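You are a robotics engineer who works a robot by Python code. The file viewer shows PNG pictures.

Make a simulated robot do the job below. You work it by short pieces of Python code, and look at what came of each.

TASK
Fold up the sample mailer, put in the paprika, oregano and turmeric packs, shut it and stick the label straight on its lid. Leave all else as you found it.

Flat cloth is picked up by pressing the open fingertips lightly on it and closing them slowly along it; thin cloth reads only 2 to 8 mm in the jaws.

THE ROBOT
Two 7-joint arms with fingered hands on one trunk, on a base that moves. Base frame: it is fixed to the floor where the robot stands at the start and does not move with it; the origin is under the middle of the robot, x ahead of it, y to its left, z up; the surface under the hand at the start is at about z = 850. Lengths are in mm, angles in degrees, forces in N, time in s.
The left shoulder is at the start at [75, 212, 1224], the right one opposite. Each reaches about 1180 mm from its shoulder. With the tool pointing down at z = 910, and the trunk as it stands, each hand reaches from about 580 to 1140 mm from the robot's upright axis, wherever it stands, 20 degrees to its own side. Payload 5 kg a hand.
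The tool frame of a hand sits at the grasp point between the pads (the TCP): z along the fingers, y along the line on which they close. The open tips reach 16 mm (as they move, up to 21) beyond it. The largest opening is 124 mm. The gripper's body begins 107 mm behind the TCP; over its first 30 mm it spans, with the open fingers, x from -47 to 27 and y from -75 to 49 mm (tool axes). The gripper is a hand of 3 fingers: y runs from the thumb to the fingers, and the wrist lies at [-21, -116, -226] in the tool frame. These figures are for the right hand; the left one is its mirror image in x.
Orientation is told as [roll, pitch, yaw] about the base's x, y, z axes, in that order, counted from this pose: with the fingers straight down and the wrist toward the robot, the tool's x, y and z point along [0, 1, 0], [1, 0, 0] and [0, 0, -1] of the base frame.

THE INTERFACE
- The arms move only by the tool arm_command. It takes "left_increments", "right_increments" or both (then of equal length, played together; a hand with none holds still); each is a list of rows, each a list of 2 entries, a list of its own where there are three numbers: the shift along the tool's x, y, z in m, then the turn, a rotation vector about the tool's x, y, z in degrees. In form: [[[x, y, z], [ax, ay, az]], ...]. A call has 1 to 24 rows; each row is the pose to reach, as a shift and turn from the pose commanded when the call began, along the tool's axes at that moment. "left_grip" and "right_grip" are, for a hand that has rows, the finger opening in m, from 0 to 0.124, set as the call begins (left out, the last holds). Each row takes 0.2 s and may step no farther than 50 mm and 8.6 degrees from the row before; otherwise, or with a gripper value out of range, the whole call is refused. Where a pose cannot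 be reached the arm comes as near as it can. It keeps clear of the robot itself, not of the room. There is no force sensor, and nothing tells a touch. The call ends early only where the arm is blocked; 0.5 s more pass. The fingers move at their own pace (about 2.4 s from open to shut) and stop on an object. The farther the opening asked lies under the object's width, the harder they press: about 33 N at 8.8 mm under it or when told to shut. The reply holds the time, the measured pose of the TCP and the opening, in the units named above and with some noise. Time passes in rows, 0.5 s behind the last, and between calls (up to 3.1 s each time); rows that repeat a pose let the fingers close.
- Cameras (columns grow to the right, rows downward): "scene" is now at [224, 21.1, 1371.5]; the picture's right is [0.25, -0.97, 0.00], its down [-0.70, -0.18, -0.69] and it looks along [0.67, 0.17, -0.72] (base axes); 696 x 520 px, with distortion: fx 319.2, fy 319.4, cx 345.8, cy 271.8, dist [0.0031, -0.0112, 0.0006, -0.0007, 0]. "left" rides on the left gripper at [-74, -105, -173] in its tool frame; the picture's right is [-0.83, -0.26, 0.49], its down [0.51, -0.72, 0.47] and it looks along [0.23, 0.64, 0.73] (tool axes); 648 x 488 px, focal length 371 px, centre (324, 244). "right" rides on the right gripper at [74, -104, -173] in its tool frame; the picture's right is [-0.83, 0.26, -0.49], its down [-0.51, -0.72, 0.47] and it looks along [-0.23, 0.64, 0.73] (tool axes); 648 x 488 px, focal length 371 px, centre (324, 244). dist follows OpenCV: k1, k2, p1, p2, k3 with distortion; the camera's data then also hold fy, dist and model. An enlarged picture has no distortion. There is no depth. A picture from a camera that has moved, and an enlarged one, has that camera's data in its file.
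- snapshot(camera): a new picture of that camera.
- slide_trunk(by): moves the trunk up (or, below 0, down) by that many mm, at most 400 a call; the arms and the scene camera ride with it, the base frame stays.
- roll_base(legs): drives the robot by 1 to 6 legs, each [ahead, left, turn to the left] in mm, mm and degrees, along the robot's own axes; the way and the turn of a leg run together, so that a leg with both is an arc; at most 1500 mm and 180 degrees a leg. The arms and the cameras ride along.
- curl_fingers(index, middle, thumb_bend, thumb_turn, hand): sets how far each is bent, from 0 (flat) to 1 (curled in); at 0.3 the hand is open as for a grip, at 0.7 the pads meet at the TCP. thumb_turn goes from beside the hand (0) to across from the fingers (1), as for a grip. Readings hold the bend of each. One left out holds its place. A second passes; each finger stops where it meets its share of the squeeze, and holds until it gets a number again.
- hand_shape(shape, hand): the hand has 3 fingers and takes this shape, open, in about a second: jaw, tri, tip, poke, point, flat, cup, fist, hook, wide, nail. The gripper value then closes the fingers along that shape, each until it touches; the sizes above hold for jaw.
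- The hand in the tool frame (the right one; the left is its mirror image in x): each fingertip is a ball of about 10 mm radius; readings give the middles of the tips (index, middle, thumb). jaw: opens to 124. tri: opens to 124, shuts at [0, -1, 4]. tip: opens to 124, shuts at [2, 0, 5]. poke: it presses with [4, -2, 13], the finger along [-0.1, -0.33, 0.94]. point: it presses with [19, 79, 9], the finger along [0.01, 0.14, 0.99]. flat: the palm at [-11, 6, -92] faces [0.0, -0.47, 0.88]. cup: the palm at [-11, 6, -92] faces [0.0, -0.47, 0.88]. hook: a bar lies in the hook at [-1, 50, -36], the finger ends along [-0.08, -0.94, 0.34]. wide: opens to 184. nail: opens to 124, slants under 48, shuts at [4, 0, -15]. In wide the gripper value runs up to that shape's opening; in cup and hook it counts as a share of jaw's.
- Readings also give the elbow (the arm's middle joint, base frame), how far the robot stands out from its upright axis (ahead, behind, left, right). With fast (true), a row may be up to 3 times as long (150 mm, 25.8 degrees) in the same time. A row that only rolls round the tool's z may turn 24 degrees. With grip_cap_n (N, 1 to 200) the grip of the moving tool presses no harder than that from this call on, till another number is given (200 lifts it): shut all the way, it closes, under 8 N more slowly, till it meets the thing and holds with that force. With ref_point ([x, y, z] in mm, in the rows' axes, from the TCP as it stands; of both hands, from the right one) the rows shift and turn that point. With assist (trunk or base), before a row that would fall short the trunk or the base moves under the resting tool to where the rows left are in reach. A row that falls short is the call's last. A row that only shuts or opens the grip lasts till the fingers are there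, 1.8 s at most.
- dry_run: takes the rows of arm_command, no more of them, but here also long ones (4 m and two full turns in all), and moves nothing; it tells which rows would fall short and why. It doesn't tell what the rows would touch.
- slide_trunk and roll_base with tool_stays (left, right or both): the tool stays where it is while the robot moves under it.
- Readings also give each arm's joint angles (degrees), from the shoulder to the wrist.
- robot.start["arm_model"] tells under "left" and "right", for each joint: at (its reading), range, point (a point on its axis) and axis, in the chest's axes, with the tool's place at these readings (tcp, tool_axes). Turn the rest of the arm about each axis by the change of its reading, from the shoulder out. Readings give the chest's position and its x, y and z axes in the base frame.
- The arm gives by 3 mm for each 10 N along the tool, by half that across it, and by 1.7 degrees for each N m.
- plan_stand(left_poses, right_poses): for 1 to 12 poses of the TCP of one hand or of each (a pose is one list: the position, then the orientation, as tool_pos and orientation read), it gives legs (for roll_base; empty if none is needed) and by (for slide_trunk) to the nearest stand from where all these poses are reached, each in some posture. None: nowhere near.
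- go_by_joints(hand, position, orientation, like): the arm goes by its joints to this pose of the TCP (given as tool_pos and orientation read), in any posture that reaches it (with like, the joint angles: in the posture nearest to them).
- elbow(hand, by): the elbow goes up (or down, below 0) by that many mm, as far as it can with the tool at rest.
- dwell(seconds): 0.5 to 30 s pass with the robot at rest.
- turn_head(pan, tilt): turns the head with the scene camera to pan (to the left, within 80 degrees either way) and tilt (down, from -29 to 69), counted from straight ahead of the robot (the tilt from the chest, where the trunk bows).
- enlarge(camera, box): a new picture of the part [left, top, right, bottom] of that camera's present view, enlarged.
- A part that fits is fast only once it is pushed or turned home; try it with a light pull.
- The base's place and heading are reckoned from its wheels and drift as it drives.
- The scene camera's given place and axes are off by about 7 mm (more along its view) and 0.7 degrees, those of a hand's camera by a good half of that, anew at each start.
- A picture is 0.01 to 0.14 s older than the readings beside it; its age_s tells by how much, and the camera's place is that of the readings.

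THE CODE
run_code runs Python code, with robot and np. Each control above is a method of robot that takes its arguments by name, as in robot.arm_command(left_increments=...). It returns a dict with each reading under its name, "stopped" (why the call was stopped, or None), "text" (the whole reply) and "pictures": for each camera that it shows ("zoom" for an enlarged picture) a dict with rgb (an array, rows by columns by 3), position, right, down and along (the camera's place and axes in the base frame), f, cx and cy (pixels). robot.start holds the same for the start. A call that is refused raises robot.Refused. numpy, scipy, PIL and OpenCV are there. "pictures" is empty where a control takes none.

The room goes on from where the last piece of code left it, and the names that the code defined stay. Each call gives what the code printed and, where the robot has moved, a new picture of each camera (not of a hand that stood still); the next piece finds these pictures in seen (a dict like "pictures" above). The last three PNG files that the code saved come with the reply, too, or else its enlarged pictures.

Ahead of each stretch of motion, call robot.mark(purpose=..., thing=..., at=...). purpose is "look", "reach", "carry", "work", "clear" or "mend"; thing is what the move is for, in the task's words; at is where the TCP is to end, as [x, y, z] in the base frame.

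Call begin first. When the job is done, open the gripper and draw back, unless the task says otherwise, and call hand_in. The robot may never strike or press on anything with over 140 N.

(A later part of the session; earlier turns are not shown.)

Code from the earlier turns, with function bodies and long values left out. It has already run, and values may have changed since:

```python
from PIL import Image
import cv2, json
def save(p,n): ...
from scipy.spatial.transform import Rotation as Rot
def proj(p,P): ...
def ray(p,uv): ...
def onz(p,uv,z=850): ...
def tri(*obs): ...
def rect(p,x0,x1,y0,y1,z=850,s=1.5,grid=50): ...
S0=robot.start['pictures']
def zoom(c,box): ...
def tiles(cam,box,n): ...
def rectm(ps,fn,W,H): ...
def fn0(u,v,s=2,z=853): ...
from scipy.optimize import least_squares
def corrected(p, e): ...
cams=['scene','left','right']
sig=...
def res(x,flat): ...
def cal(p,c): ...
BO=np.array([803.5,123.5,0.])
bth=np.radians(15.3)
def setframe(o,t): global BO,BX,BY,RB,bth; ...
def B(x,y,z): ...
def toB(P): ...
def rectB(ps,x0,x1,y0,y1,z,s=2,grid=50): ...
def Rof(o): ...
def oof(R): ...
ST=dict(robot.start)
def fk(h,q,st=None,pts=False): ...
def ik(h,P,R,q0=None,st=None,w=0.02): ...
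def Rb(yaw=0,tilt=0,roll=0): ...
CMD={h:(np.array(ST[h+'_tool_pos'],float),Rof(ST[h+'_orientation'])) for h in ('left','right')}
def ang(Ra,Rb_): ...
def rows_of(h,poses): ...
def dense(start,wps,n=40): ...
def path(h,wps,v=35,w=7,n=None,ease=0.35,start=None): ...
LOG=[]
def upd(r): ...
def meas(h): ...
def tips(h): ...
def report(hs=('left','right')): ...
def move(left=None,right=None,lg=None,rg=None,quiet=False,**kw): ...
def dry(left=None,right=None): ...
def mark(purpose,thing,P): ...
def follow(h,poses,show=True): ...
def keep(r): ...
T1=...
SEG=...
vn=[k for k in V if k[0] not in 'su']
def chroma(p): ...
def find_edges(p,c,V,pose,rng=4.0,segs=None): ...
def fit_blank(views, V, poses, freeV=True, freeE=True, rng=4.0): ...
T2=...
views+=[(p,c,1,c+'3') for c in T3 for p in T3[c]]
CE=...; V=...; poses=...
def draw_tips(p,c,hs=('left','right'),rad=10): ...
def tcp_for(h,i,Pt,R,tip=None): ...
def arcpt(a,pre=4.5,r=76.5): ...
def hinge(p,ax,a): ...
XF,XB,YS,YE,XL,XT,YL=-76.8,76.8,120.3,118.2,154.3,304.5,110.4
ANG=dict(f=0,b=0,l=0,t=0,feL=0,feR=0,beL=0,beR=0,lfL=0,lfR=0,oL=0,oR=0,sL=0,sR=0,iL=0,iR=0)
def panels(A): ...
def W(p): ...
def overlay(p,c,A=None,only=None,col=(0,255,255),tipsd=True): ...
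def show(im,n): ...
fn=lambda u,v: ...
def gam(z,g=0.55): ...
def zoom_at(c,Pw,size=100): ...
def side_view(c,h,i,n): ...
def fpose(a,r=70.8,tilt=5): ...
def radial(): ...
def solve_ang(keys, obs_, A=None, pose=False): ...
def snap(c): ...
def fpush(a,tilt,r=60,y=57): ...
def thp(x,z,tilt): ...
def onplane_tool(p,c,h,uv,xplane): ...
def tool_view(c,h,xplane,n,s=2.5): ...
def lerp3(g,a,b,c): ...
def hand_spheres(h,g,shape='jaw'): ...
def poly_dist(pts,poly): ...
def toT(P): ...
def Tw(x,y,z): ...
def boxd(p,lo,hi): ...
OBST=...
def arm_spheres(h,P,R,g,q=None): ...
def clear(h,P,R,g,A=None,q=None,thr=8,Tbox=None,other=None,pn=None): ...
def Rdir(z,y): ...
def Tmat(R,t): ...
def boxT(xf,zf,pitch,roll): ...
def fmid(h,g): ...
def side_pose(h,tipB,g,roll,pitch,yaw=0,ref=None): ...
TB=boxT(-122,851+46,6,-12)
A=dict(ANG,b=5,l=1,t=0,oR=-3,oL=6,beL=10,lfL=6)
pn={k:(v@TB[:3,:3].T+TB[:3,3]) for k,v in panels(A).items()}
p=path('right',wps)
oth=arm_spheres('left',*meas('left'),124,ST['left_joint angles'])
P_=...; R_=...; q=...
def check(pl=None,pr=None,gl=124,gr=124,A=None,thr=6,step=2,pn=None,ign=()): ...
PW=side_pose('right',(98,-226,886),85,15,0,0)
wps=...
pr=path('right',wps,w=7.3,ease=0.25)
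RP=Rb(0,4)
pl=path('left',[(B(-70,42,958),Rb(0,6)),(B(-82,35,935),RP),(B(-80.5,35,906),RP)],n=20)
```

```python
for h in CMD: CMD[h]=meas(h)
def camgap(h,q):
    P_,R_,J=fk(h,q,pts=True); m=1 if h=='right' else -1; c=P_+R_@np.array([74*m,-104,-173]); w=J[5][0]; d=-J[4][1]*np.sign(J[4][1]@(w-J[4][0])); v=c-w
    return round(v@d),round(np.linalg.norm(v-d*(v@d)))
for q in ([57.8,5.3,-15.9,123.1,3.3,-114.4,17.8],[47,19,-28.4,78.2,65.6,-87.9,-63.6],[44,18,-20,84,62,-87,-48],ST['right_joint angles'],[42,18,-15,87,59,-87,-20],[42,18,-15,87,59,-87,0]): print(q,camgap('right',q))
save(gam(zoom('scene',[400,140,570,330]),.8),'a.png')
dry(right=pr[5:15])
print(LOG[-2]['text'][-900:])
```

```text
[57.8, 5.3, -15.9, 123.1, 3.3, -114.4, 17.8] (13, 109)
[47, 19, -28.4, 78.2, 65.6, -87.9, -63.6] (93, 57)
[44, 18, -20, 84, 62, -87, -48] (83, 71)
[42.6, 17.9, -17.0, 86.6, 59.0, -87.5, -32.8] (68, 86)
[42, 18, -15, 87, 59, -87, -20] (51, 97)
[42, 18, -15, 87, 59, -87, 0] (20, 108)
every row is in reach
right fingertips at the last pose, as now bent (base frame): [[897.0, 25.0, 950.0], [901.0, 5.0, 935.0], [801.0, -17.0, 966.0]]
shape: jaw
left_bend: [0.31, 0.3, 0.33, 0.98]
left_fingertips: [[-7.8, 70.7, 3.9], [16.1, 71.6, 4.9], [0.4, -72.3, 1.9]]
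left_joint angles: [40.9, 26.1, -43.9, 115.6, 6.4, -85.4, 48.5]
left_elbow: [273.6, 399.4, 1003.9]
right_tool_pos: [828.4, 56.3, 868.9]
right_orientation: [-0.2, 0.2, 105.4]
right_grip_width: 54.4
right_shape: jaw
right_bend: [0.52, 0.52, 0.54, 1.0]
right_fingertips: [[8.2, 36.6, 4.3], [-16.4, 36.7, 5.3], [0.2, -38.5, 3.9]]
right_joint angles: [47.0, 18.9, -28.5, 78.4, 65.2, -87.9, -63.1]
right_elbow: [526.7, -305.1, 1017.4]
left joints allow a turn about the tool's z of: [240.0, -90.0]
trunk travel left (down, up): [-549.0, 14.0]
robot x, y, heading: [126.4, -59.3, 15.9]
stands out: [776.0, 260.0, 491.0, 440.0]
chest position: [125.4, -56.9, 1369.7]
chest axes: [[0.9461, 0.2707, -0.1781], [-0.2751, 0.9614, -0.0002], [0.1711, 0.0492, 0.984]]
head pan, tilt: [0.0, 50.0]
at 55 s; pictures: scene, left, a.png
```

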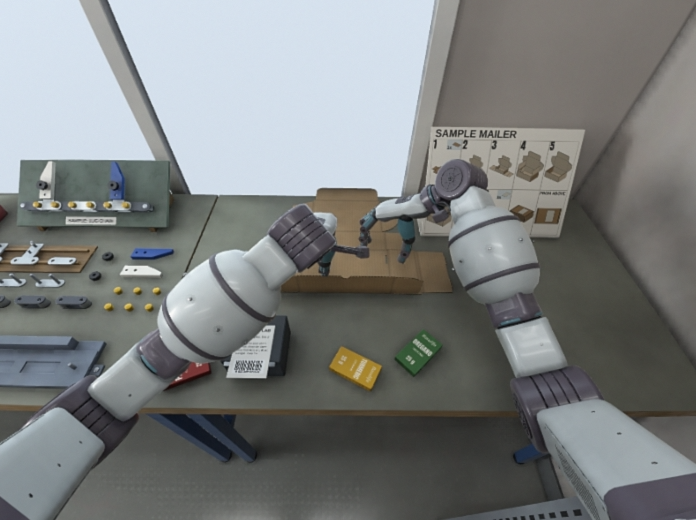

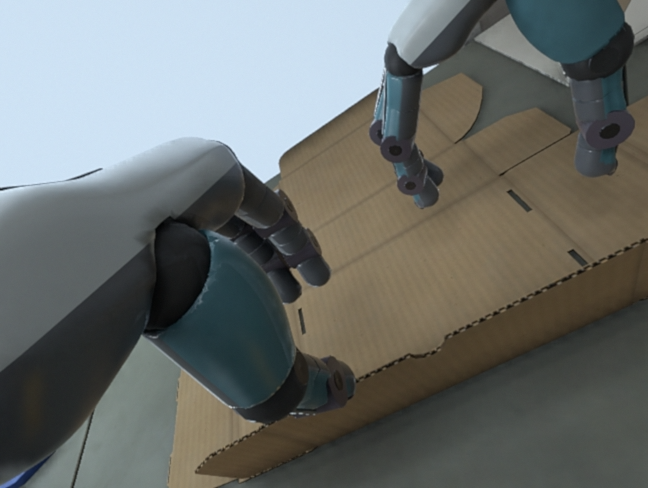

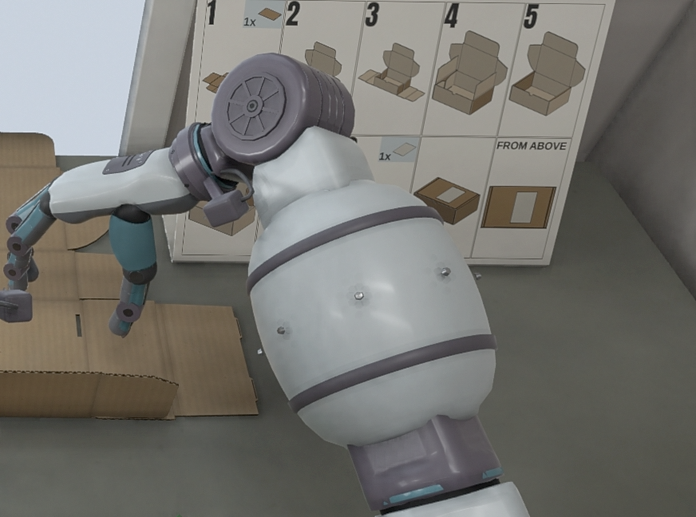

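```python
r=upd(robot.snapshot(camera='scene')) if False else None
wps=[side_pose('right',(60,-175,950),85,55,40,0),side_pose('right',(95,-224,912),85,25,10,0),PW]
pr=path('right',wps,w=6.3,ease=0.3)
pl=path('left',[(B(-76,40,955),Rb(0,5)),(B(-82,35,935),RP),(B(-80.5,35,906),RP)],n=16)
check(pl,pr,gl=50,gr=85)
r=move(pl,pr)
```

```text
n 29 {}
   left [37.0, 25.0, -47.0, 116.0, 6.0, -88.0, 51.0] elbow [-457.  396.  978.]
   right [47.0, 7.0, 24.0, 63.0, 46.0, -107.0, 71.0] elbow [-365. -276. 1005.]
STOPPED stopped in row 15 (right hand): the arm was blocked; the commanded pose is now the measured one
clock: 59.1
left_tool_pos: [712.5, 136.7, 913.6]
left_orientation: [0.1, -4.1, 15.8]
left_grip_width: 48.1
left_shape: jaw
left_bend: [0.54, 0.54, 0.54, 1.0]
left_fingertips: [[-8.0, 33.8, 5.6], [14.9, 33.4, 4.7], [0.2, -35.4, 4.1]]
left_joint angles: [37.0, 24.4, -46.3, 116.5, 5.5, -88.9, 50.5]
left_elbow: [252.4, 383.3, 976.9]
right_tool_pos: [868.6, 0.3, 966.4]
right_orientation: [39.6, 13.2, 14.1]
right_grip_width: 84.4
right_shape: jaw
right_bend: [0.43, 0.43, 0.43, 0.99]
right_fingertips: [[8.9, 52.7, 5.0], [-16.5, 52.1, 4.9], [-0.4, -53.3, 3.3]]
right_joint angles: [35.1, 12.6, -0.9, 95.9, 41.9, -87.3, 29.4]
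right_elbow: [451.4, -295.0, 957.8]
left joints allow a turn about the tool's z of: [250.0, -80.0]
right joints allow a turn about the tool's z of: [150.0, -180.0]
trunk travel left (down, up): [-549.0, 15.0]
robot x, y, heading: [133.7, -54.4, 15.9]
stands out: [820.0, 260.0, 475.0, 414.0]
chest position: [127.8, -56.9, 1370.1]
chest axes: [[0.9454, 0.2716, -0.18], [-0.2762, 0.9611, -0.0001], [0.173, 0.0498, 0.9837]]
head pan, tilt: [0.0, 50.0]
stopped in row 15 (right hand): the arm was blocked; the commanded pose is now the measured one
left tcpB [-79.6  33.4 913.6] err [ 1.1 -1.6  4.2] 0.2 grip 48.1 jaw tipsT [[-8.0, 33.8, 5.6], [14.9, 33.4, 4.7], [0.2, -35.4, 4.1]]
   tipsB [[-45.4, 25.5, 910.4], [-46.0, 48.4, 911.3], [-114.6, 33.6, 907.0]] q [37.0, 24.4, -46.3, 116.5, 5.5, -88.9, 50.5] elbowB [-456.  395.  977.]
right tcpB [  33.8 -140.1  966.4] err [15.2  6.  -1.9] 10.0 grip 84.4 jaw tipsT [[8.9, 52.7, 5.0], [-16.5, 52.1, 4.9], [-0.4, -53.3, 3.3]]
   tipsB [[85.8, -131.5, 956.1], [81.0, -151.0, 940.6], [-18.6, -136.8, 975.8]] q [35.1, 12.6, -0.9, 95.9, 41.9, -87.3, 29.4] elbowB [-448. -312.  958.]
at 59 s; pictures: scene, right, left
```

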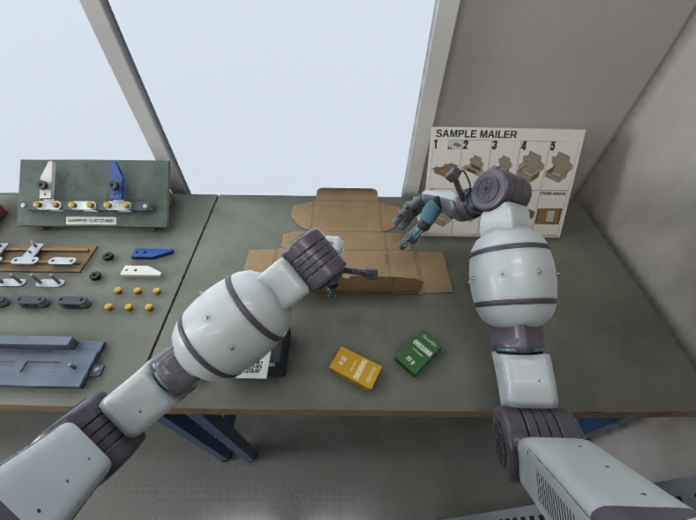

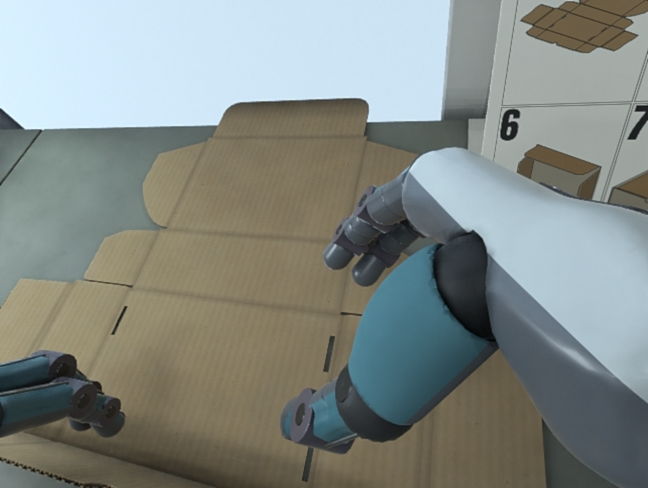

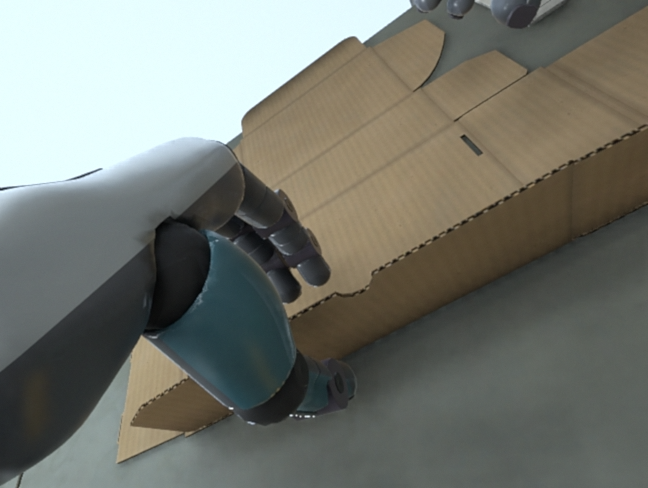

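```python
import glob,os
fs=sorted(glob.glob('*scene*.png')); print(fs)
for h in CMD: CMD[h]=meas(h)
im=Image.open(fs[1]); print(im.info)
save(gam(zoom('scene',[440,330,696,520]),.7),'a.png')
print(robot.dwell.__doc__ if hasattr(robot,'dwell') else '')
```

```text
[]
Traceback (most recent call last):
  File "code40", line 5, in <module>
    im=Image.open(fs[1]); print(im.info)
                  ~~^^^
IndexError: list index out of range
at 59 s; pictures: none, as the robot has not moved
```

```python
print(os.getcwd(),sorted(os.listdir('.'))[:8])
for h in CMD: CMD[h]=meas(h)
sc=[(i,r['pictures']['scene']) for i,r in enumerate(LOG) if r.get('pictures') and 'scene' in r['pictures']]
print([(i,toB(p['position']).round(0).tolist()) for i,p in sc[:4]])
def crop(p,box,s=3): 
    l,t,r_,b=box; return cv2.resize(gam(p,.6)['rgb'][t:b,l:r_],None,fx=s,fy=s,interpolation=cv2.INTER_CUBIC)
show(crop(S0['scene'],(460,360,696,520)),'a'); show(crop(sc[0][1],(460,360,696,520)),'b')
save(gam(zoom('scene',[440,330,696,520]),.7),'c.png')
```

```text
/workdir/runs/start0 ['.link', '.mark', '.new', '.shown', 'a.png', 'b.png', 'c.png', 'now.json']
[]
Traceback (most recent call last):
  File "code41", line 8, in <module>
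    show(crop(S0['scene'],(460,360,696,520)),'a'); show(crop(sc[0][1],(460,360,696,520)),'b')
                                                             ~~^^^
IndexError: list index out of range
at 59 s; pictures: a.png
```

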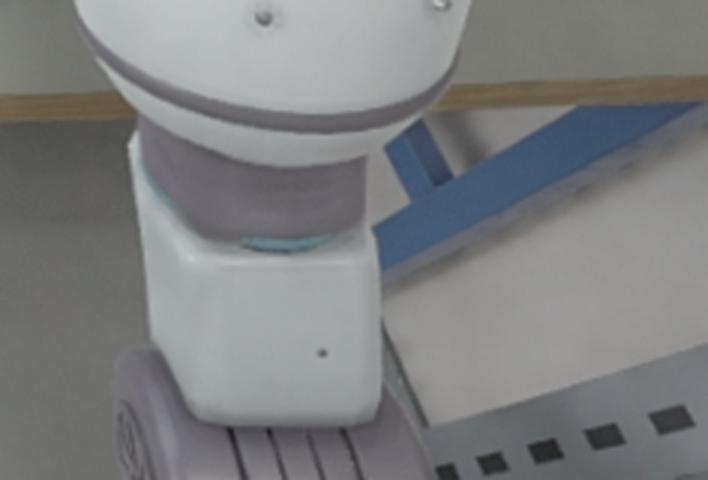

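```python
def fullcam(z):
    q=dict(S0['scene']); q.update({k:z[k] for k in ('position','right','down','along')}); return cal(q,'scene')
L=[]
for p,uv in ((fullcam(S0['scene']),(684,500)),(fullcam(T1['scene'][0]),(690,425)),(fullcam(T2['scene'][0]),(680,503))):
    o,d=ray(p,uv); o=toB(o); d=d@RB; print(o.round(0),(d/np.linalg.norm(d[:2])).round(2)); L.append((o[:2],d[:2]/np.linalg.norm(d[:2])))
for i,j in ((0,1),(1,2),(0,2)):
    t=np.linalg.solve(np.array([L[i][1],-L[j][1]]).T,L[j][0]-L[i][0]); print((L[i][0]+t[0]*L[i][1]).round(0))
print(open('now.json').read()[:1500])
save(gam(zoom('scene',[440,330,696,520]),.7),'c.png')
```

```text
[-584.   52. 1375.] [ 0.11 -0.99 -1.09]
[-672.   77. 1532.] [ 0.26 -0.97 -0.91]
[-566.    3. 1527.] [ 0.07 -1.   -1.13]
[-526. -465.]
[-538. -421.]
[-548. -267.]
{"scene": "pics/195_scene", "right": "pics/195_right", "left": "pics/195_left"}
at 59 s; pictures: c.png
```

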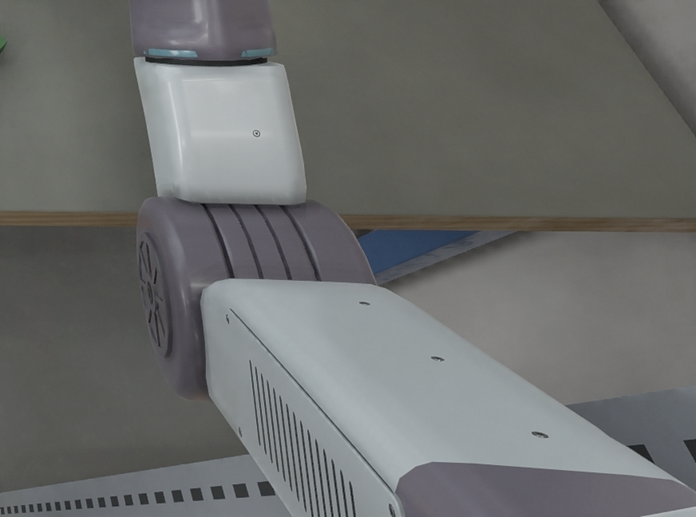

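```python
print(toB(onz(fullcam(T1['scene'][0]),(457,517),0)))
wps=[side_pose('right',(75,-190,940),85,45,30,0)]
pr=path('right',wps,w=5,v=20,ease=0.4)
pl=path('left',[(B(-80.5,35,906),RP)],n=3)
r=move(pl,pr); print(len(pr)); print(r['text'][-520:])
```

```text
[-529.34238443 -370.36596136    0.        ]
STOPPED stopped in row 9 (right hand): the arm was blocked; the commanded pose is now the measured one
clock: 61.3
left_tool_pos: [710.6, 137.6, 906.3]
left_orientation: [0.1, -4.1, 15.8]
left_grip_width: 48.1
left_shape: jaw
left_bend: [0.54, 0.54, 0.54, 1.0]
left_fingertips: [[-8.0, 33.8, 5.6], [14.9, 33.4, 4.7], [0.2, -35.4, 4.1]]
left_joint angles: [36.3, 24.6, -46.4, 116.4, 5.1, -88.1, 50.7]
left_elbow: [247.6, 380.7, 978.0]
right_tool_pos: [882.9, -22.2, 975.7]
right_orientation: [49.7, 31.9, -5.0]
right_grip_width: 84.4
right_shape: jaw
right_bend: [0.43, 0.43, 0.43, 0.99]
right_fingertips: [[8.9, 52.7, 5.0], [-16.5, 52.1, 4.9], [-0.4, -53.3, 3.3]]
right_joint angles: [34.4, 12.5, 3.1, 95.8, 41.6, -91.0, 57.0]
right_elbow: [447.3, -295.1, 952.9]
left joints allow a turn about the tool's z of: [250.0, -90.0]
right joints allow a turn about the tool's z of: [130.0, -200.0]
trunk travel left (down, up): [-549.0, 15.0]
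robot x, y, heading: [133.7, -54.5, 15.9]
stands out: [807.0, 260.0, 478.0, 433.0]
chest position: [127.3, -56.9, 1370.1]
chest axes: [[0.9454, 0.2718, -0.1797], [-0.2764, 0.961, -0.0004], [0.1726, 0.05, 0.9837]]
head pan, tilt: [0.0, 50.0]
stopped in row 9 (right hand): the arm was blocked; the commanded pose is now the measured one
left tcpB [-81.2  34.8 906.3] err [-0.7 -0.2  0.3] 0.2 grip 48.1 jaw tipsT [[-8.0, 33.8, 5.6], [14.9, 33.4, 4.7], [0.2, -35.4, 4.1]]
   tipsB [[-47.0, 26.9, 903.1], [-47.5, 49.8, 904.0], [-116.2, 35.0, 899.7]] q [36.3, 24.6, -46.4, 116.4, 5.1, -88.1, 50.7] elbowB [-461.  394.  978.]
right tcpB [  41.5 -165.6  975.7] err [ 0.5  8.6 -0.9] 8.8 grip 84.4 jaw tipsT [[8.9, 52.7, 5.0], [-16.5, 52.1, 4.9], [-0.4, -53.3, 3.3]]
   tipsB [[88.5, -173.1, 950.9], [72.7, -184.8, 934.8], [-1.2, -147.1, 1001.8]] q [34.4, 12.5, 3.1, 95.8, 41.6, -91.0, 57.0] elbowB [-452. -311.  953.]
10
5.1, 952.9]
left joints allow a turn about the tool's z of: [250.0, -90.0]
right joints allow a turn about the tool's z of: [130.0, -200.0]
trunk travel left (down, up): [-549.0, 15.0]
robot x, y, heading: [133.7, -54.5, 15.9]
stands out: [807.0, 260.0, 478.0, 433.0]
chest position: [127.3, -56.9, 1370.1]
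chest axes: [[0.9454, 0.2718, -0.1797], [-0.2764, 0.961, -0.0004], [0.1726, 0.05, 0.9837]]
head pan, tilt: [0.0, 50.0]
stopped in row 9 (right hand): the arm was blocked; the commanded pose is now the measured one
at 61 s; pictures: scene, right, left
```

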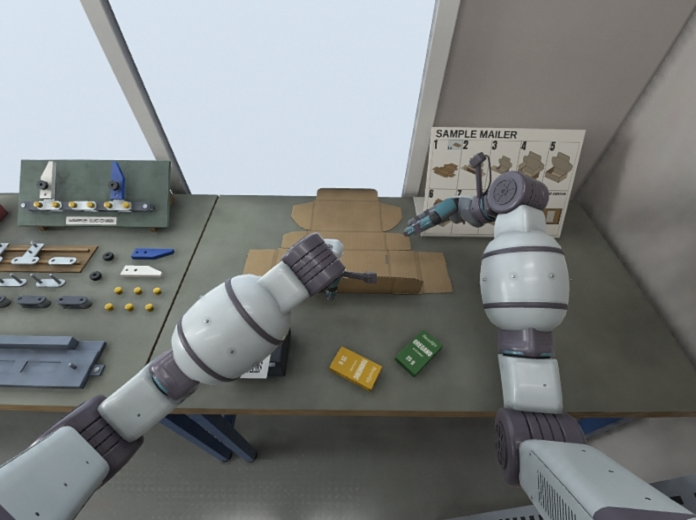

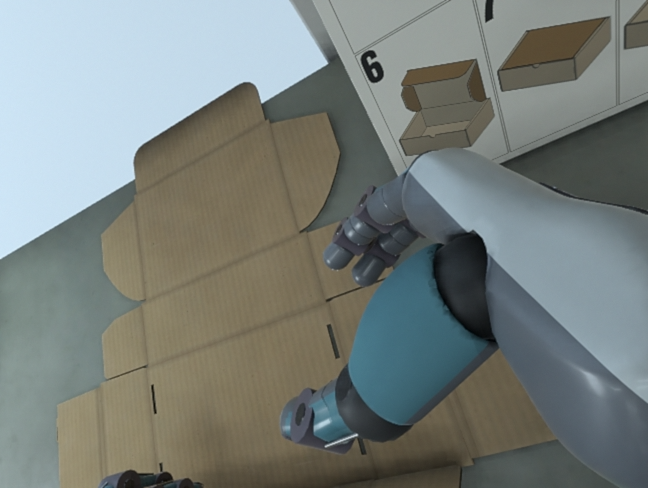

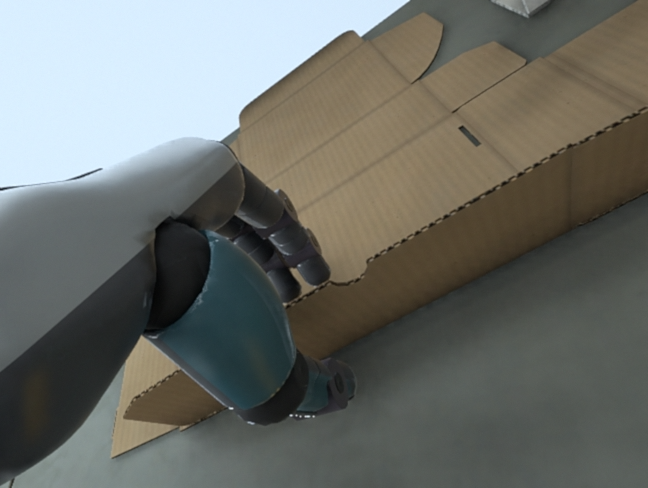

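```python
for h in CMD: CMD[h]=meas(h)
mark('look','rack beside the right elbow',CMD['right'][0])
r=upd(robot.turn_head(pan=-65,tilt=55))
PH=snap('scene'); save(gam(PH,.7),'a.png')
```

```text
at 63 s; pictures: scene, a.png
```

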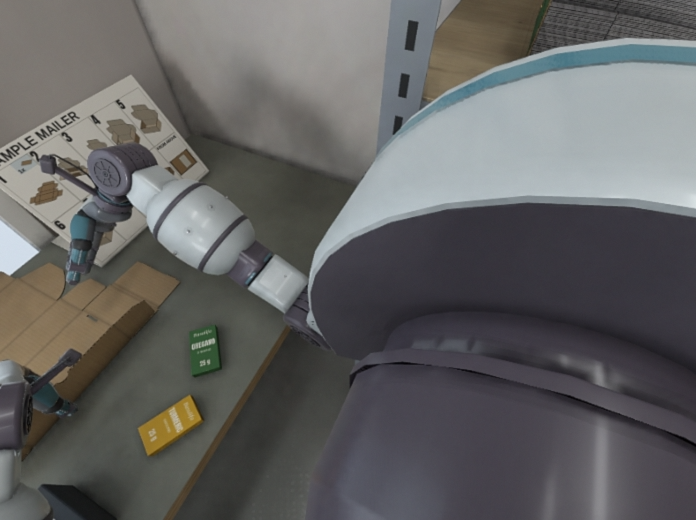

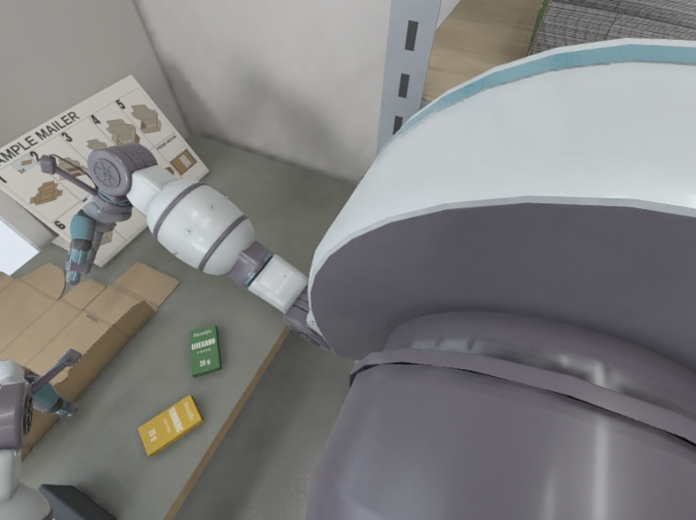

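```python
def bearing(p,uv):
    o,d=ray(p,uv); o=toB(o); d=d@RB; return o[:2],d[:2]/np.linalg.norm(d[:2])
ph=cal(PH,'scene'); print(toB(ph['position']))
Ls={'H_left':bearing(ph,(392,5)),'H_right':bearing(ph,(441,5)),'H_mid':bearing(ph,(413,36))}
s0=fullcam(S0['scene']); Ls['S0_far']=bearing(s0,(694,475)); Ls['S0_mid']=bearing(s0,(684,499.5))
s2=fullcam(T2['scene'][0]); Ls['S2_far']=bearing(s2,(440+690*256/696,330+388*256/696)); Ls['S2_mid']=bearing(s2,(440+640*256/696,330+455*256/696))
s1=fullcam(T1['scene'][0]); Ls['S1_mid']=bearing(s1,(671,441))
for k,v in Ls.items(): print(k,v[0].round(0),v[1].round(3))
def inter(a,b):
    t=np.linalg.solve(np.array([Ls[a][1],-Ls[b][1]]).T,Ls[b][0]-Ls[a][0]); return (Ls[a][0]+t[0]*Ls[a][1]).round(0)
for a,b in (('H_left','S0_far'),('H_left','S2_far'),('H_mid','S0_mid'),('H_mid','S2_mid'),('H_mid','S1_mid')): print(a,b,inter(a,b))
```

```text
[-614.06477764  -63.33948937 1519.55945686]
H_left [-614.  -63.] [ 0.32  -0.947]
H_right [-614.  -63.] [ 0.206 -0.979]
H_mid [-614.  -63.] [ 0.26  -0.966]
S0_far [-584.   52.] [ 0.158 -0.987]
S0_mid [-584.   52.] [ 0.112 -0.994]
S2_far [-566.    3.] [ 0.13  -0.991]
S2_mid [-566.    3.] [ 0.082 -0.997]
S1_mid [-672.   77.] [ 0.245 -0.969]
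H_left S0_far [-521. -339.]
H_left S2_far [-521. -339.]
H_mid S0_mid [-539. -343.]
H_mid S2_mid [-537. -350.]
H_mid S1_mid [-986. 1321.]
at 63 s; pictures: none, as the robot has not moved
```

```python
OBST['rack']=((-1400,-900,0),(-521,-339,2000))
mark('mend','room for the right elbow, away from the rack',CMD['right'][0])
r=upd(robot.roll_base(legs=[[0,125,0]],tool_stays='both')); print(r['text'])
r=upd(robot.turn_head(pan=-8,tilt=50))
for h in CMD: CMD[h]=meas(h)
report()
```

```text
clock: 66.5
left_tool_pos: [708.7, 139.0, 906.6]
left_orientation: [0.1, -4.2, 15.9]
left_grip_width: 48.1
left_shape: jaw
left_bend: [0.54, 0.54, 0.54, 1.0]
left_fingertips: [[-8.0, 33.8, 5.6], [14.9, 33.4, 4.7], [0.2, -35.4, 4.1]]
left_joint angles: [39.8, 11.5, -52.6, 108.5, -2.5, -92.4, 53.2]
left_elbow: [278.9, 404.6, 965.8]
right_tool_pos: [881.4, -21.6, 977.2]
right_orientation: [49.7, 31.9, -4.9]
right_grip_width: 84.4
right_shape: jaw
right_bend: [0.43, 0.43, 0.43, 0.99]
right_fingertips: [[8.9, 52.7, 5.0], [-16.5, 52.1, 4.9], [-0.4, -53.3, 3.3]]
right_joint angles: [35.3, 19.8, 9.7, 89.6, 48.9, -92.4, 49.1]
right_elbow: [431.1, -232.4, 974.2]
trunk travel left (down, up): [-549.0, 15.0]
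robot x, y, heading: [94.6, 67.1, 16.0]
stands out: [805.0, 260.0, 360.0, 549.0]
chest position: [90.9, 63.0, 1370.3]
chest axes: [[0.9454, 0.2722, -0.1794], [-0.2766, 0.961, 0.0003], [0.1724, 0.0494, 0.9838]]
head pan, tilt: [-65.0, 55.1]
left tcpB [-82.6  37.1 906.6] err [0. 0. 0.] 0.0 grip 48.1 jaw tipsT [[-8.0, 33.8, 5.6], [14.9, 33.4, 4.7], [0.2, -35.4, 4.1]]
   tipsB [[-48.4, 29.3, 903.5], [-49.0, 52.2, 904.4], [-117.6, 37.1, 899.9]] q [39.8, 11.5, -52.6, 108.6, -2.5, -92.4, 53.2] elbowB [-425.  409.  966.]
right tcpB [  40.4 -164.2  977.3] err [0. 0. 0.] 0.0 grip 84.4 jaw tipsT [[8.9, 52.7, 5.0], [-16.5, 52.1, 4.9], [-0.4, -53.3, 3.3]]
   tipsB [[87.4, -171.6, 952.5], [71.5, -183.3, 936.4], [-2.4, -145.7, 1003.4]] q [35.3, 19.8, 9.7, 89.6, 48.9, -92.4, 49.1] elbowB [-454. -247.  976.]
at 68 s; pictures: scene
```

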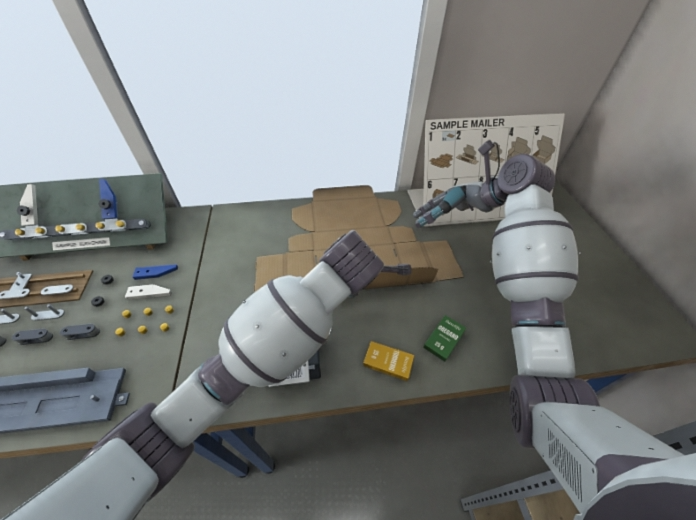

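```python
SEG2=[s for s in SEG if s[0][0] not in 'fe']
def fit_pose(vs,segs=SEG2,rng=4,apply=True):
    pose=(BO[:2].copy(),bth,852.)
    for rg in (rng*2,rng):
        ob=[(p,c,find_edges(p,c,V,pose,rg,segs)) for p,c in vs]; ob=[o for o in ob if o[2]]
        def res(x,per=False):
            t=np.radians(x[2]); ex=np.array([np.cos(t),np.sin(t),0]); ey=np.array([-np.sin(t),np.cos(t),0]); O=np.array([x[0],x[1],852.]); r=[]
            for p,c,es in ob:
                q=cal(p,c); rr=[]
                for a,b,sg,uv in es:
                    Xp=onz(q,uv,852.); A_=O+V[a][0]*ex+sg*V[a][1]*ey; B_=O+V[b][0]*ex+sg*V[b][1]*ey; d=(B_-A_)/np.linalg.norm(B_-A_); rr.append(np.cross(d,Xp-A_)[2]*(0.5 if c=='scene' else 1))
                r.append(rr)
            return r if per else np.concatenate(r)
        s=least_squares(res,[pose[0][0],pose[0][1],np.degrees(pose[1])],loss='soft_l1',f_scale=0.7); pose=(s.x[:2],np.radians(s.x[2]),852.)
    print('shift in B',toB([*pose[0],0]).round(1),'dyaw',round(np.degrees(pose[1]-bth),2),'n',len(s.fun),'rms',np.sqrt(np.mean(s.fun**2)).round(2))
    if apply: setframe(pose[0],pose[1])
    return pose
T4={'scene':tiles('scene',[250,180,470,300],2),'right':tiles('right',[40,70,420,488],2),'left':tiles('left',[220,0,648,250],2)}
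for c in T4: fit_pose([(p,c) for p in T4[c]],apply=False)
old=(BO.copy(),RB.copy())
fit_pose([(p,c) for c in T4 for p in T4[c]])
TO,TR=BO.copy(),RB.copy()
show(overlay(snap('right'),'right'),'a'); show(overlay(snap('left'),'left'),'b'); show(overlay(zoom('scene',[240,170,480,320]),'scene'),'c'); report()
```

```text
shift in B [2.2 0.8 0. ] dyaw -0.24 n 86 rms 0.1
shift in B [0.5 6.4 0. ] dyaw -0.33 n 26 rms 0.33
shift in B [-0.4  2.1  0. ] dyaw -0.1 n 35 rms 0.27
shift in B [1.1 2.8 0. ] dyaw -0.34 n 143 rms 1.14
left tcpB [-83.9  33.8 906.6] err [0. 0. 0.] 0.0 grip 48.1 jaw tipsT [[-8.0, 33.8, 5.6], [14.9, 33.4, 4.7], [0.2, -35.4, 4.1]]
   tipsB [[-49.6, 26.2, 903.5], [-50.4, 49.0, 904.4], [-118.9, 33.6, 899.9]] q [39.8, 11.5, -52.6, 108.6, -2.5, -92.4, 53.2] elbowB [-428.  403.  966.]
right tcpB [  40.3 -166.8  977.3] err [0. 0. 0.] 0.0 grip 84.4 jaw tipsT [[8.9, 52.7, 5.0], [-16.5, 52.1, 4.9], [-0.4, -53.3, 3.3]]
   tipsB [[87.3, -173.9, 952.5], [71.6, -185.7, 936.4], [-2.6, -148.5, 1003.4]] q [35.3, 19.8, 9.7, 89.6, 48.9, -92.4, 49.1] elbowB [-454. -252.  976.]
at 68 s; pictures: a.png, b.png, c.png
```

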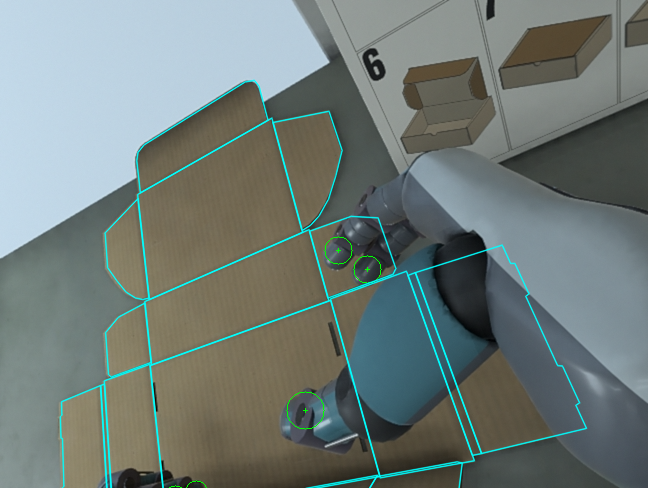

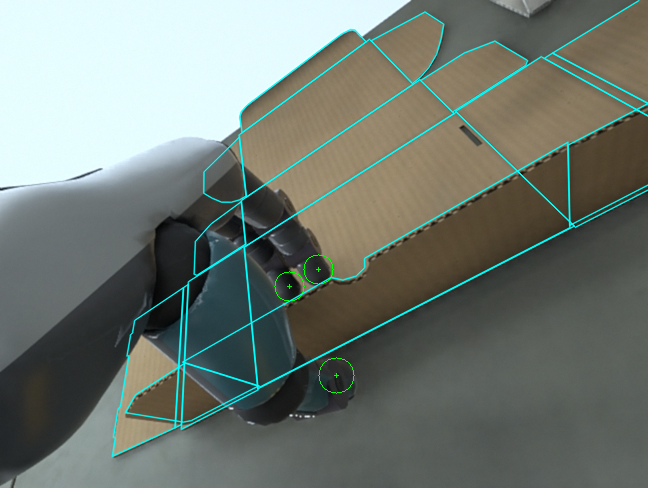

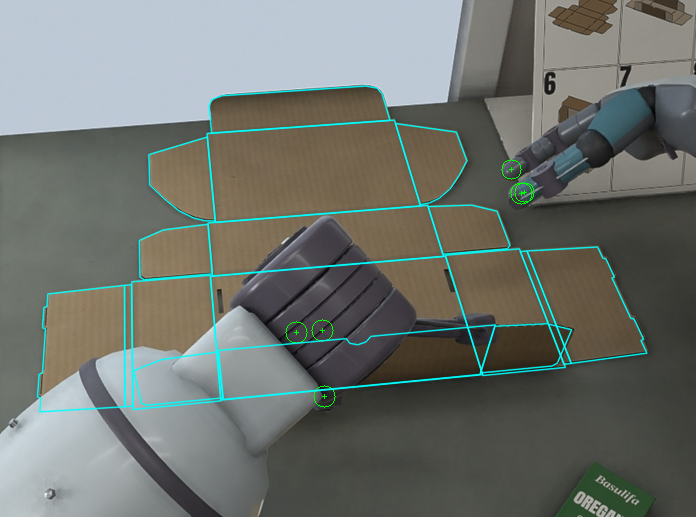

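```python
def fit_all(views,V,poses,rng=4.0):
    ob=[(p,c,k,sid,find_edges(p,c,V,poses[k],rng,SEG2 if k==3 else None)) for p,c,k,sid in views]; ob=[o for o in ob if o[4]]
    sids=sorted({o[3] for o in ob}); nP=len(poses); V0=np.array([V[k] for k in vn],float)
    def unpack(x):
        E={c:x[6*i:6*i+6] for i,c in enumerate(cams)}; z=x[18]; ps=x[19:19+3*nP].reshape(-1,3); j=19+3*nP
        Vv=x[j:j+2*len(vn)].reshape(-1,2); j+=2*len(vn); return E,z,ps,Vv,x[j:].reshape(-1,6)
    pre=[(np.array([vn.index(e[0]) for e in o[4]]),np.array([vn.index(e[1]) for e in o[4]]),np.array([e[2] for e in o[4]]),np.array([e[3] for e in o[4]])) for o in ob]
    def res(x):
        E,z,ps,Vv,N=unpack(x); r=[]
        for (p,c,k,sid,_),(ia,ib,sg,uv) in zip(ob,pre):
            q=corrected(p,E[c]+N[sids.index(sid)]); t=np.radians(ps[k,2]); ex=np.array([np.cos(t),np.sin(t),0]); ey=np.array([-np.sin(t),np.cos(t),0]); O=np.array([ps[k,0],ps[k,1],z])
            a=proj(q,O+Vv[ia,:1]*ex+(sg*Vv[ia,1])[:,None]*ey); b=proj(q,O+Vv[ib,:1]*ex+(sg*Vv[ib,1])[:,None]*ey)
            d=b-a; d/=np.linalg.norm(d,axis=1)[:,None]; r.append(((uv-a)[:,0]*d[:,1]-(uv-a)[:,1]*d[:,0])/1.0)
        r+=[E[c]/sig[c] for c in cams]+[((Vv-V0)/1.5).ravel(),(N/np.array([.5,.5,.5,.1,.1,.1])).ravel(),[(z-852.5)/0.5],(ps[2]-ps[1])/[2,2,.3]]
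        return np.concatenate(r)
    x0=np.concatenate([CE[c] for c in cams]+[[852.5]]+[[p[0][0],p[0][1],np.degrees(p[1])] for p in poses]+[V0.ravel(),np.zeros(6*len(sids))])
    s=least_squares(res,x0,loss='soft_l1',x_scale='jac'); E,z,ps,Vv,N=unpack(s.x)
    print('rms',np.sqrt(np.mean(s.fun**2)).round(2),'z',round(z,2),'poses',ps.round(2).tolist())
    for c in cams: print(c,E[c].round(2))
    print({k:n.round(1).tolist() for k,n in zip(sids,N) if np.abs(n/[.5,.5,.5,.1,.1,.1]).max()>1.5})
    V2=dict(V); V2.update({k:tuple(v.round(2)) for k,v in zip(vn,Vv)})
    return E,V2,[(p[:2],np.radians(p[2]),z) for p in ps]
views2=[(p,c,2 if s.endswith('3') else k,s) for p,c,k,s in views]+[(p,c,3,c+'4') for c in T4 for p in T4[c]]
poses2=[poses[0],poses[1],poses[1],(BO[:2].copy(),bth,852.5)]
for rng in (6,3.5): CE,V,poses2=fit_all(views2,V,poses2,rng)
setframe(poses2[3][0],poses2[3][1]); TO,TR=BO.copy(),RB.copy()
print({k:tuple(map(float,v)) for k,v in V.items() if k in vn}); report()
show(overlay(snap('right'),'right'),'a'); show(overlay(snap('left'),'left'),'b')
```

```text
rms 0.52 z 852.54 poses [[797.85, 125.96, 15.55], [798.25, 126.15, 15.62], [798.32, 127.1, 15.65], [798.66, 128.78, 15.46]]
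scene [ 1.17 -0.68 -3.85 -0.31  0.45 -0.36]
left [ 1.39  0.15 -6.61  0.02  0.07 -0.03]
right [-1.7  -3.08 -9.13 -0.11 -0.   -0.06]
{'right1': [-0.1, 0.2, -0.0, -0.2, -0.0, 0.0]}
rms 0.37 z 852.6 poses [[797.85, 125.87, 15.57], [798.25, 126.01, 15.63], [798.29, 126.74, 15.65], [798.69, 128.31, 15.45]]
scene [ 1.47 -0.49 -3.2  -0.3   0.45 -0.37]
left [ 1.8  -0.02 -6.49  0.03  0.06 -0.04]
right [-2.42 -3.44 -9.11 -0.15  0.07 -0.07]
{'left1': [0.3, 0.3, 0.2, -0.2, 0.1, 0.1]}
{'f0': (-153.28, 14.0), 'f1': (-153.4, 118.0), 'e0': (-151.24, 120.86), 'e1': (-147.89, 165.19), 'e2': (-135.39, 189.98), 'e3': (-85.0, 190.02), 'i0': (-73.67, 207.97), 'i1': (-70.39, 279.86), 'i2': (71.52, 279.9), 'i3': (74.21, 207.99), 'b0': (85.0, 190.08), 'b1': (136.41, 190.03), 'b2': (149.1, 165.07), 'b3': (152.16, 120.95), 'l0': (225.0, 177.68), 'l1': (273.7, 177.67), 'l2': (297.28, 111.42), 't0': (309.01, 105.15), 't1': (350.0, 104.72)}
left tcpB [-83.9  34.7 906.6] err [0. 0. 0.] 0.0 grip 48.1 jaw tipsT [[-8.0, 33.8, 5.6], [14.9, 33.4, 4.7], [0.2, -35.4, 4.1]]
   tipsB [[-49.7, 27.0, 903.5], [-50.4, 49.9, 904.4], [-118.9, 34.6, 899.9]] q [39.8, 11.5, -52.6, 108.6, -2.5, -92.4, 53.2] elbowB [-427.  405.  966.]
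right tcpB [  39.9 -166.   977.3] err [0. 0. 0.] 0.0 grip 84.4 jaw tipsT [[8.9, 52.7, 5.0], [-16.5, 52.1, 4.9], [-0.4, -53.3, 3.3]]
   tipsB [[87.0, -173.3, 952.5], [71.2, -185.0, 936.4], [-2.9, -147.7, 1003.4]] q [35.3, 19.8, 9.7, 89.6, 48.9, -92.4, 49.1] elbowB [-454. -251.  976.]
at 68 s; pictures: a.png, b.png
```

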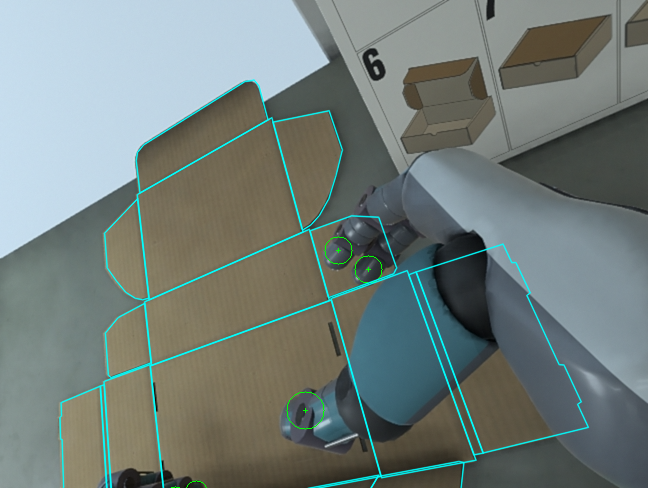

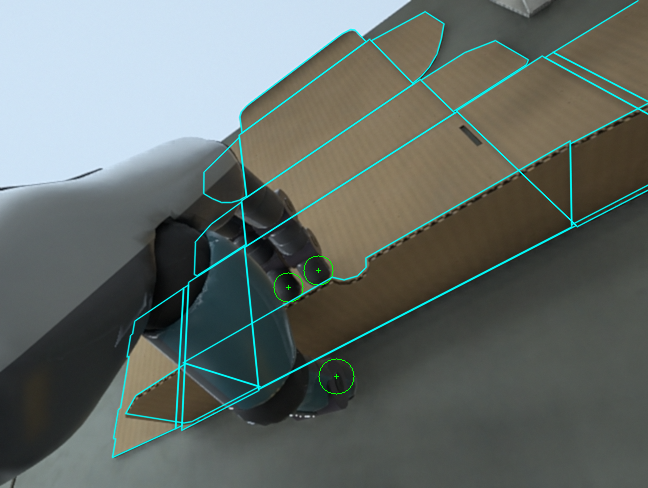

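```python
RP=Rb(0,4)
PW=side_pose('right',(98,-226,886),85,15,0,0)
pr=path('right',[side_pose('right',(92,-218,918),85,28,14,0),PW],w=6,v=25,ease=0.4)
pl=path('left',[(B(-80.3,35,906),RP)],n=2)
check(pl,pr,gl=40,gr=85,thr=12)
mark('reach','sample mailer back wall',PW[0])
r=move(pl,pr,lg=0,grip_cap_n=18)
print(r['text'][-420:])
```

```text
n 11 {}
   left [40.0, 12.0, -52.0, 108.0, -2.0, -92.0, 53.0] elbow [-429.  409.  966.]
   right [51.0, 21.0, 18.0, 49.0, 57.0, -104.0, 65.0] elbow [-360. -261. 1053.]
left tcpB [-82.2  33.9 906.4] err [-1.9 -1.1  0.4] 0.2 grip 0.4 jaw tipsT [[-5.8, 5.7, 5.5], [16.2, 7.9, 4.2], [0.4, -10.9, 3.2]]
   tipsB [[-76.1, 28.1, 901.3], [-74.1, 50.1, 902.8], [-92.9, 34.3, 902.4]] q [39.9, 11.6, -52.5, 108.3, -2.2, -91.8, 52.9] elbowB [-429.  408.  963.]
right tcpB [  88.6 -229.5  937.3] err [0.2 1.1 0. ] 0.1 grip 84.4 jaw tipsT [[8.9, 52.7, 5.0], [-16.5, 52.1, 4.9], [-0.4, -53.3, 3.3]]
   tipsB [[110.7, -224.5, 888.7], [86.0, -224.5, 882.7], [74.5, -226.3, 988.7]] q [50.8, 20.6, 17.7, 49.3, 57.6, -104.3, 65.9] elbowB [-362. -259. 1051.]
7.5, 1050.7]
left joints allow a turn about the tool's z of: [250.0, -70.0]
right joints allow a turn about the tool's z of: [30.0, -100.0]
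trunk travel left (down, up): [-549.0, 15.0]
robot x, y, heading: [94.6, 67.2, 16.0]
stands out: [834.0, 260.0, 361.0, 659.0]
chest position: [90.9, 63.5, 1370.3]
chest axes: [[0.9454, 0.2721, -0.1794], [-0.2766, 0.961, 0.0], [0.1724, 0.0496, 0.9838]]
head pan, tilt: [-8.0, 50.0]
at 72 s; pictures: scene, right, left
```

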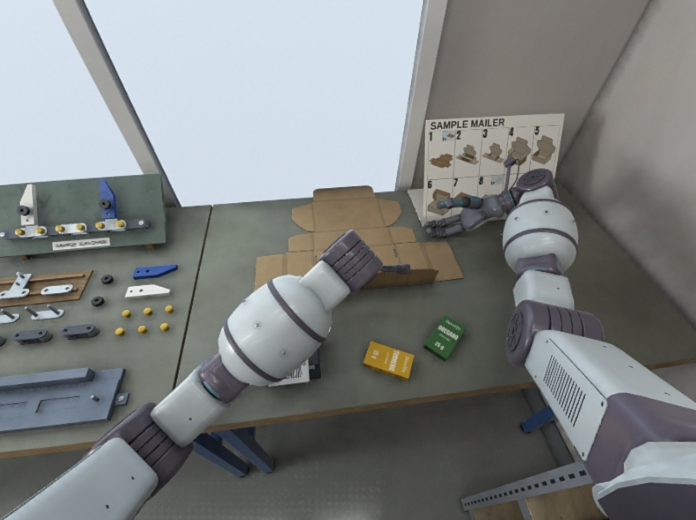

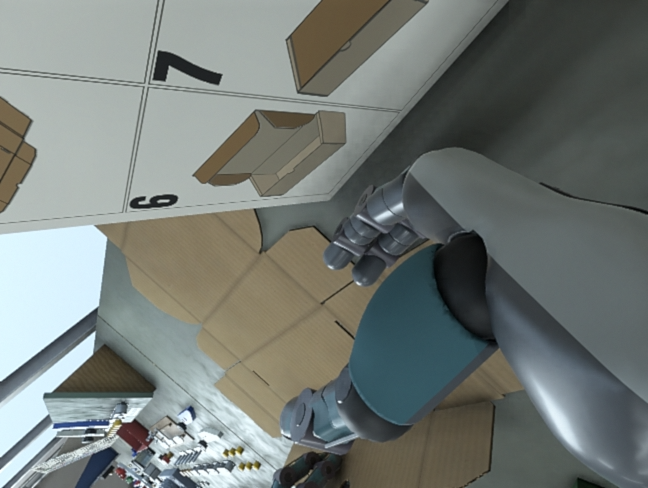

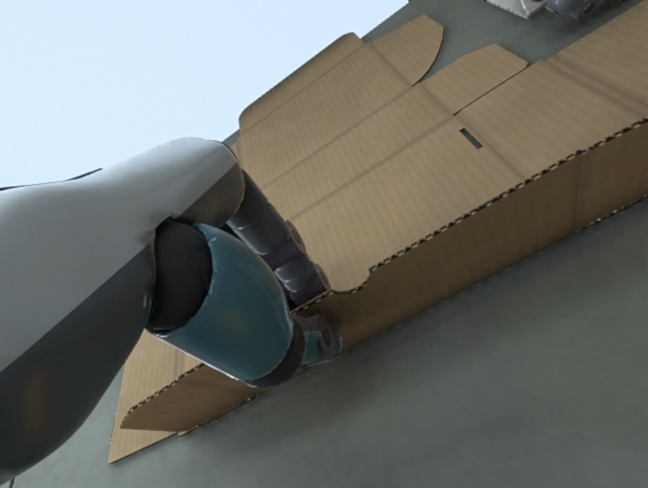

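```python
GP=(toB(CMD['left'][0]),RB.T@CMD['left'][1])
def held(T): return (W(T[:3,:3]@GP[0]+T[:3,3]),RB@T[:3,:3]@GP[1])
wps=[held(boxT(-97,858,1,-1)),held(boxT(-114,878,3,-6.5)),held(boxT(-122,897,5,-12))]
pl=path('left',wps,v=10,w=2)
mark('work','sample mailer',pl[-1][0])
r=move(left=pl)
T=boxT(-122,897,5,-12)
def overlayT(p,c,T,A,**k):
    global panels
    old=panels; panels=lambda A_: {n:v@T[:3,:3].T+T[:3,3] for n,v in old(A_).items()}
    try: return overlay(p,c,A,**k)
    finally: panels=old
A=dict(ANG,b=5,l=1,t=0,oR=-3,oL=6,beL=10,lfL=6)
show(overlayT(gam(snap('right'),.8),'right',T,A),'a'); show(overlayT(zoom('scene',[240,170,500,330]),'scene',T,A),'b')
```

```text
left tcpB [-123.    45.   944.2] err [-2.4 -0.7  0.6] 0.3 grip 0.4 jaw tipsT [[-8.1, 6.4, 5.3], [15.2, 7.9, 3.4], [0.3, -11.4, 3.1]]
   tipsB [[-116.7, 36.0, 940.6], [-115.2, 59.2, 937.6], [-134.5, 44.7, 941.3]] q [35.6, 14.1, -44.9, 117.4, 8.4, -92.3, 54.2] elbowB [-458.  433.  954.]
at 74 s; pictures: scene, left, a.png, b.png
```

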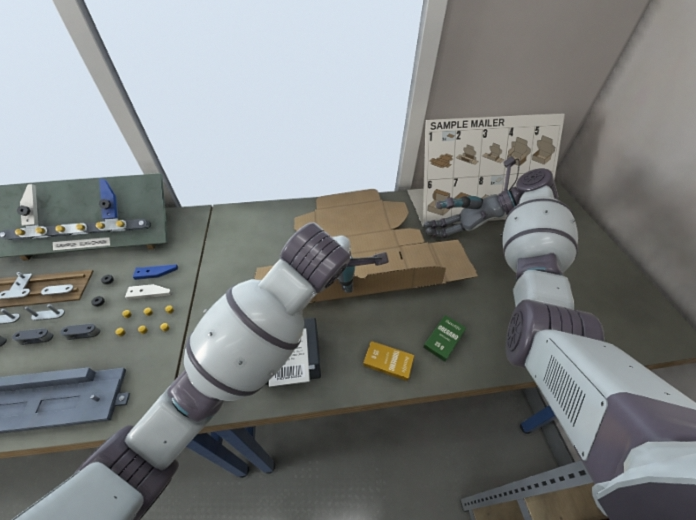

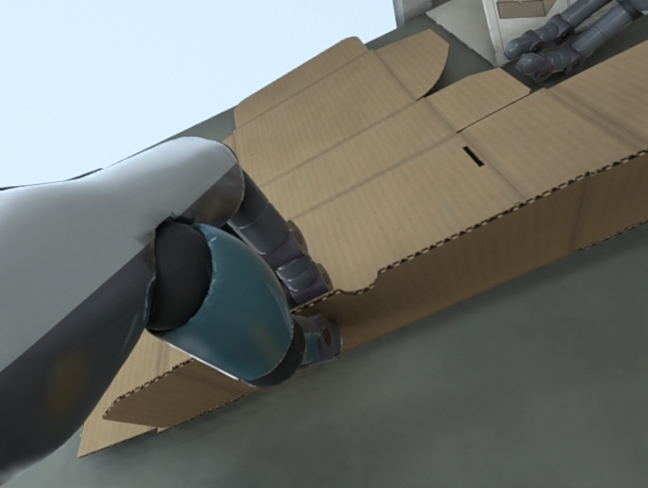

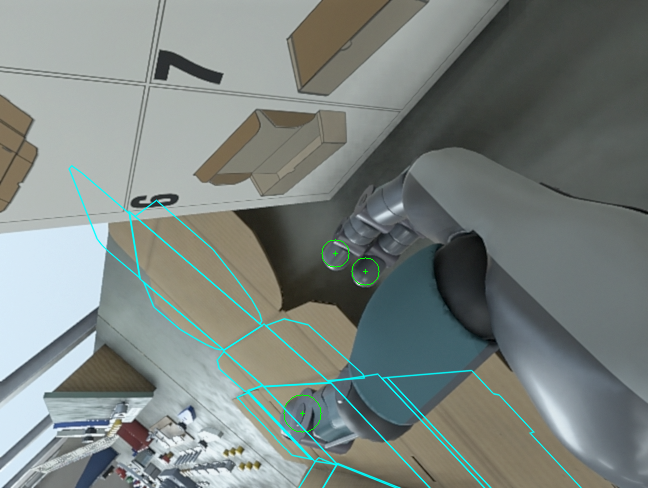

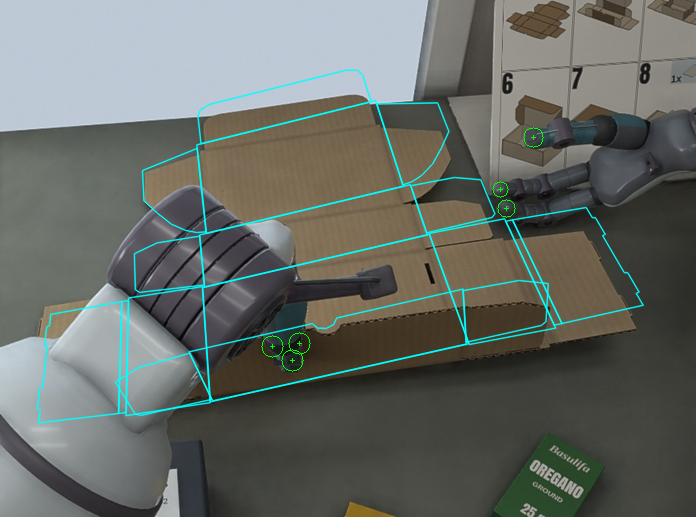

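```python
a=cal(snap('right'),'right'); b=cal(zoom('scene',[240,170,500,330]),'scene'); c=cal(snap('left'),'left')
for n,o in (('ear b2',((a,(312,302)),(b,(468,200)),(c,(497,68)))),('ear b1',((a,(335,305)),(b,(487,210)),(c,(531,89)))),('wall corner',((a,(285,311)),(b,(416,204)),(c,(425,97))))):
    X,e=tri(*o); print(n,toB(X).round(1),e)
save(gam(zoom('right',[200,190,420,400]),.7),'a.png'); save(zoom('left',[380,10,648,210]),'b.png')
```

```text
ear b2 [  89.9 -182.9  897.6] [8.0, 2.9, 9.2]
ear b1 [  70. -198.  890.] [16.3, 6.1, 21.9]
wall corner [ 100.5 -122.7  887.6] [1.2, 3.2, 2.7]
at 74 s; pictures: a.png, b.png
```

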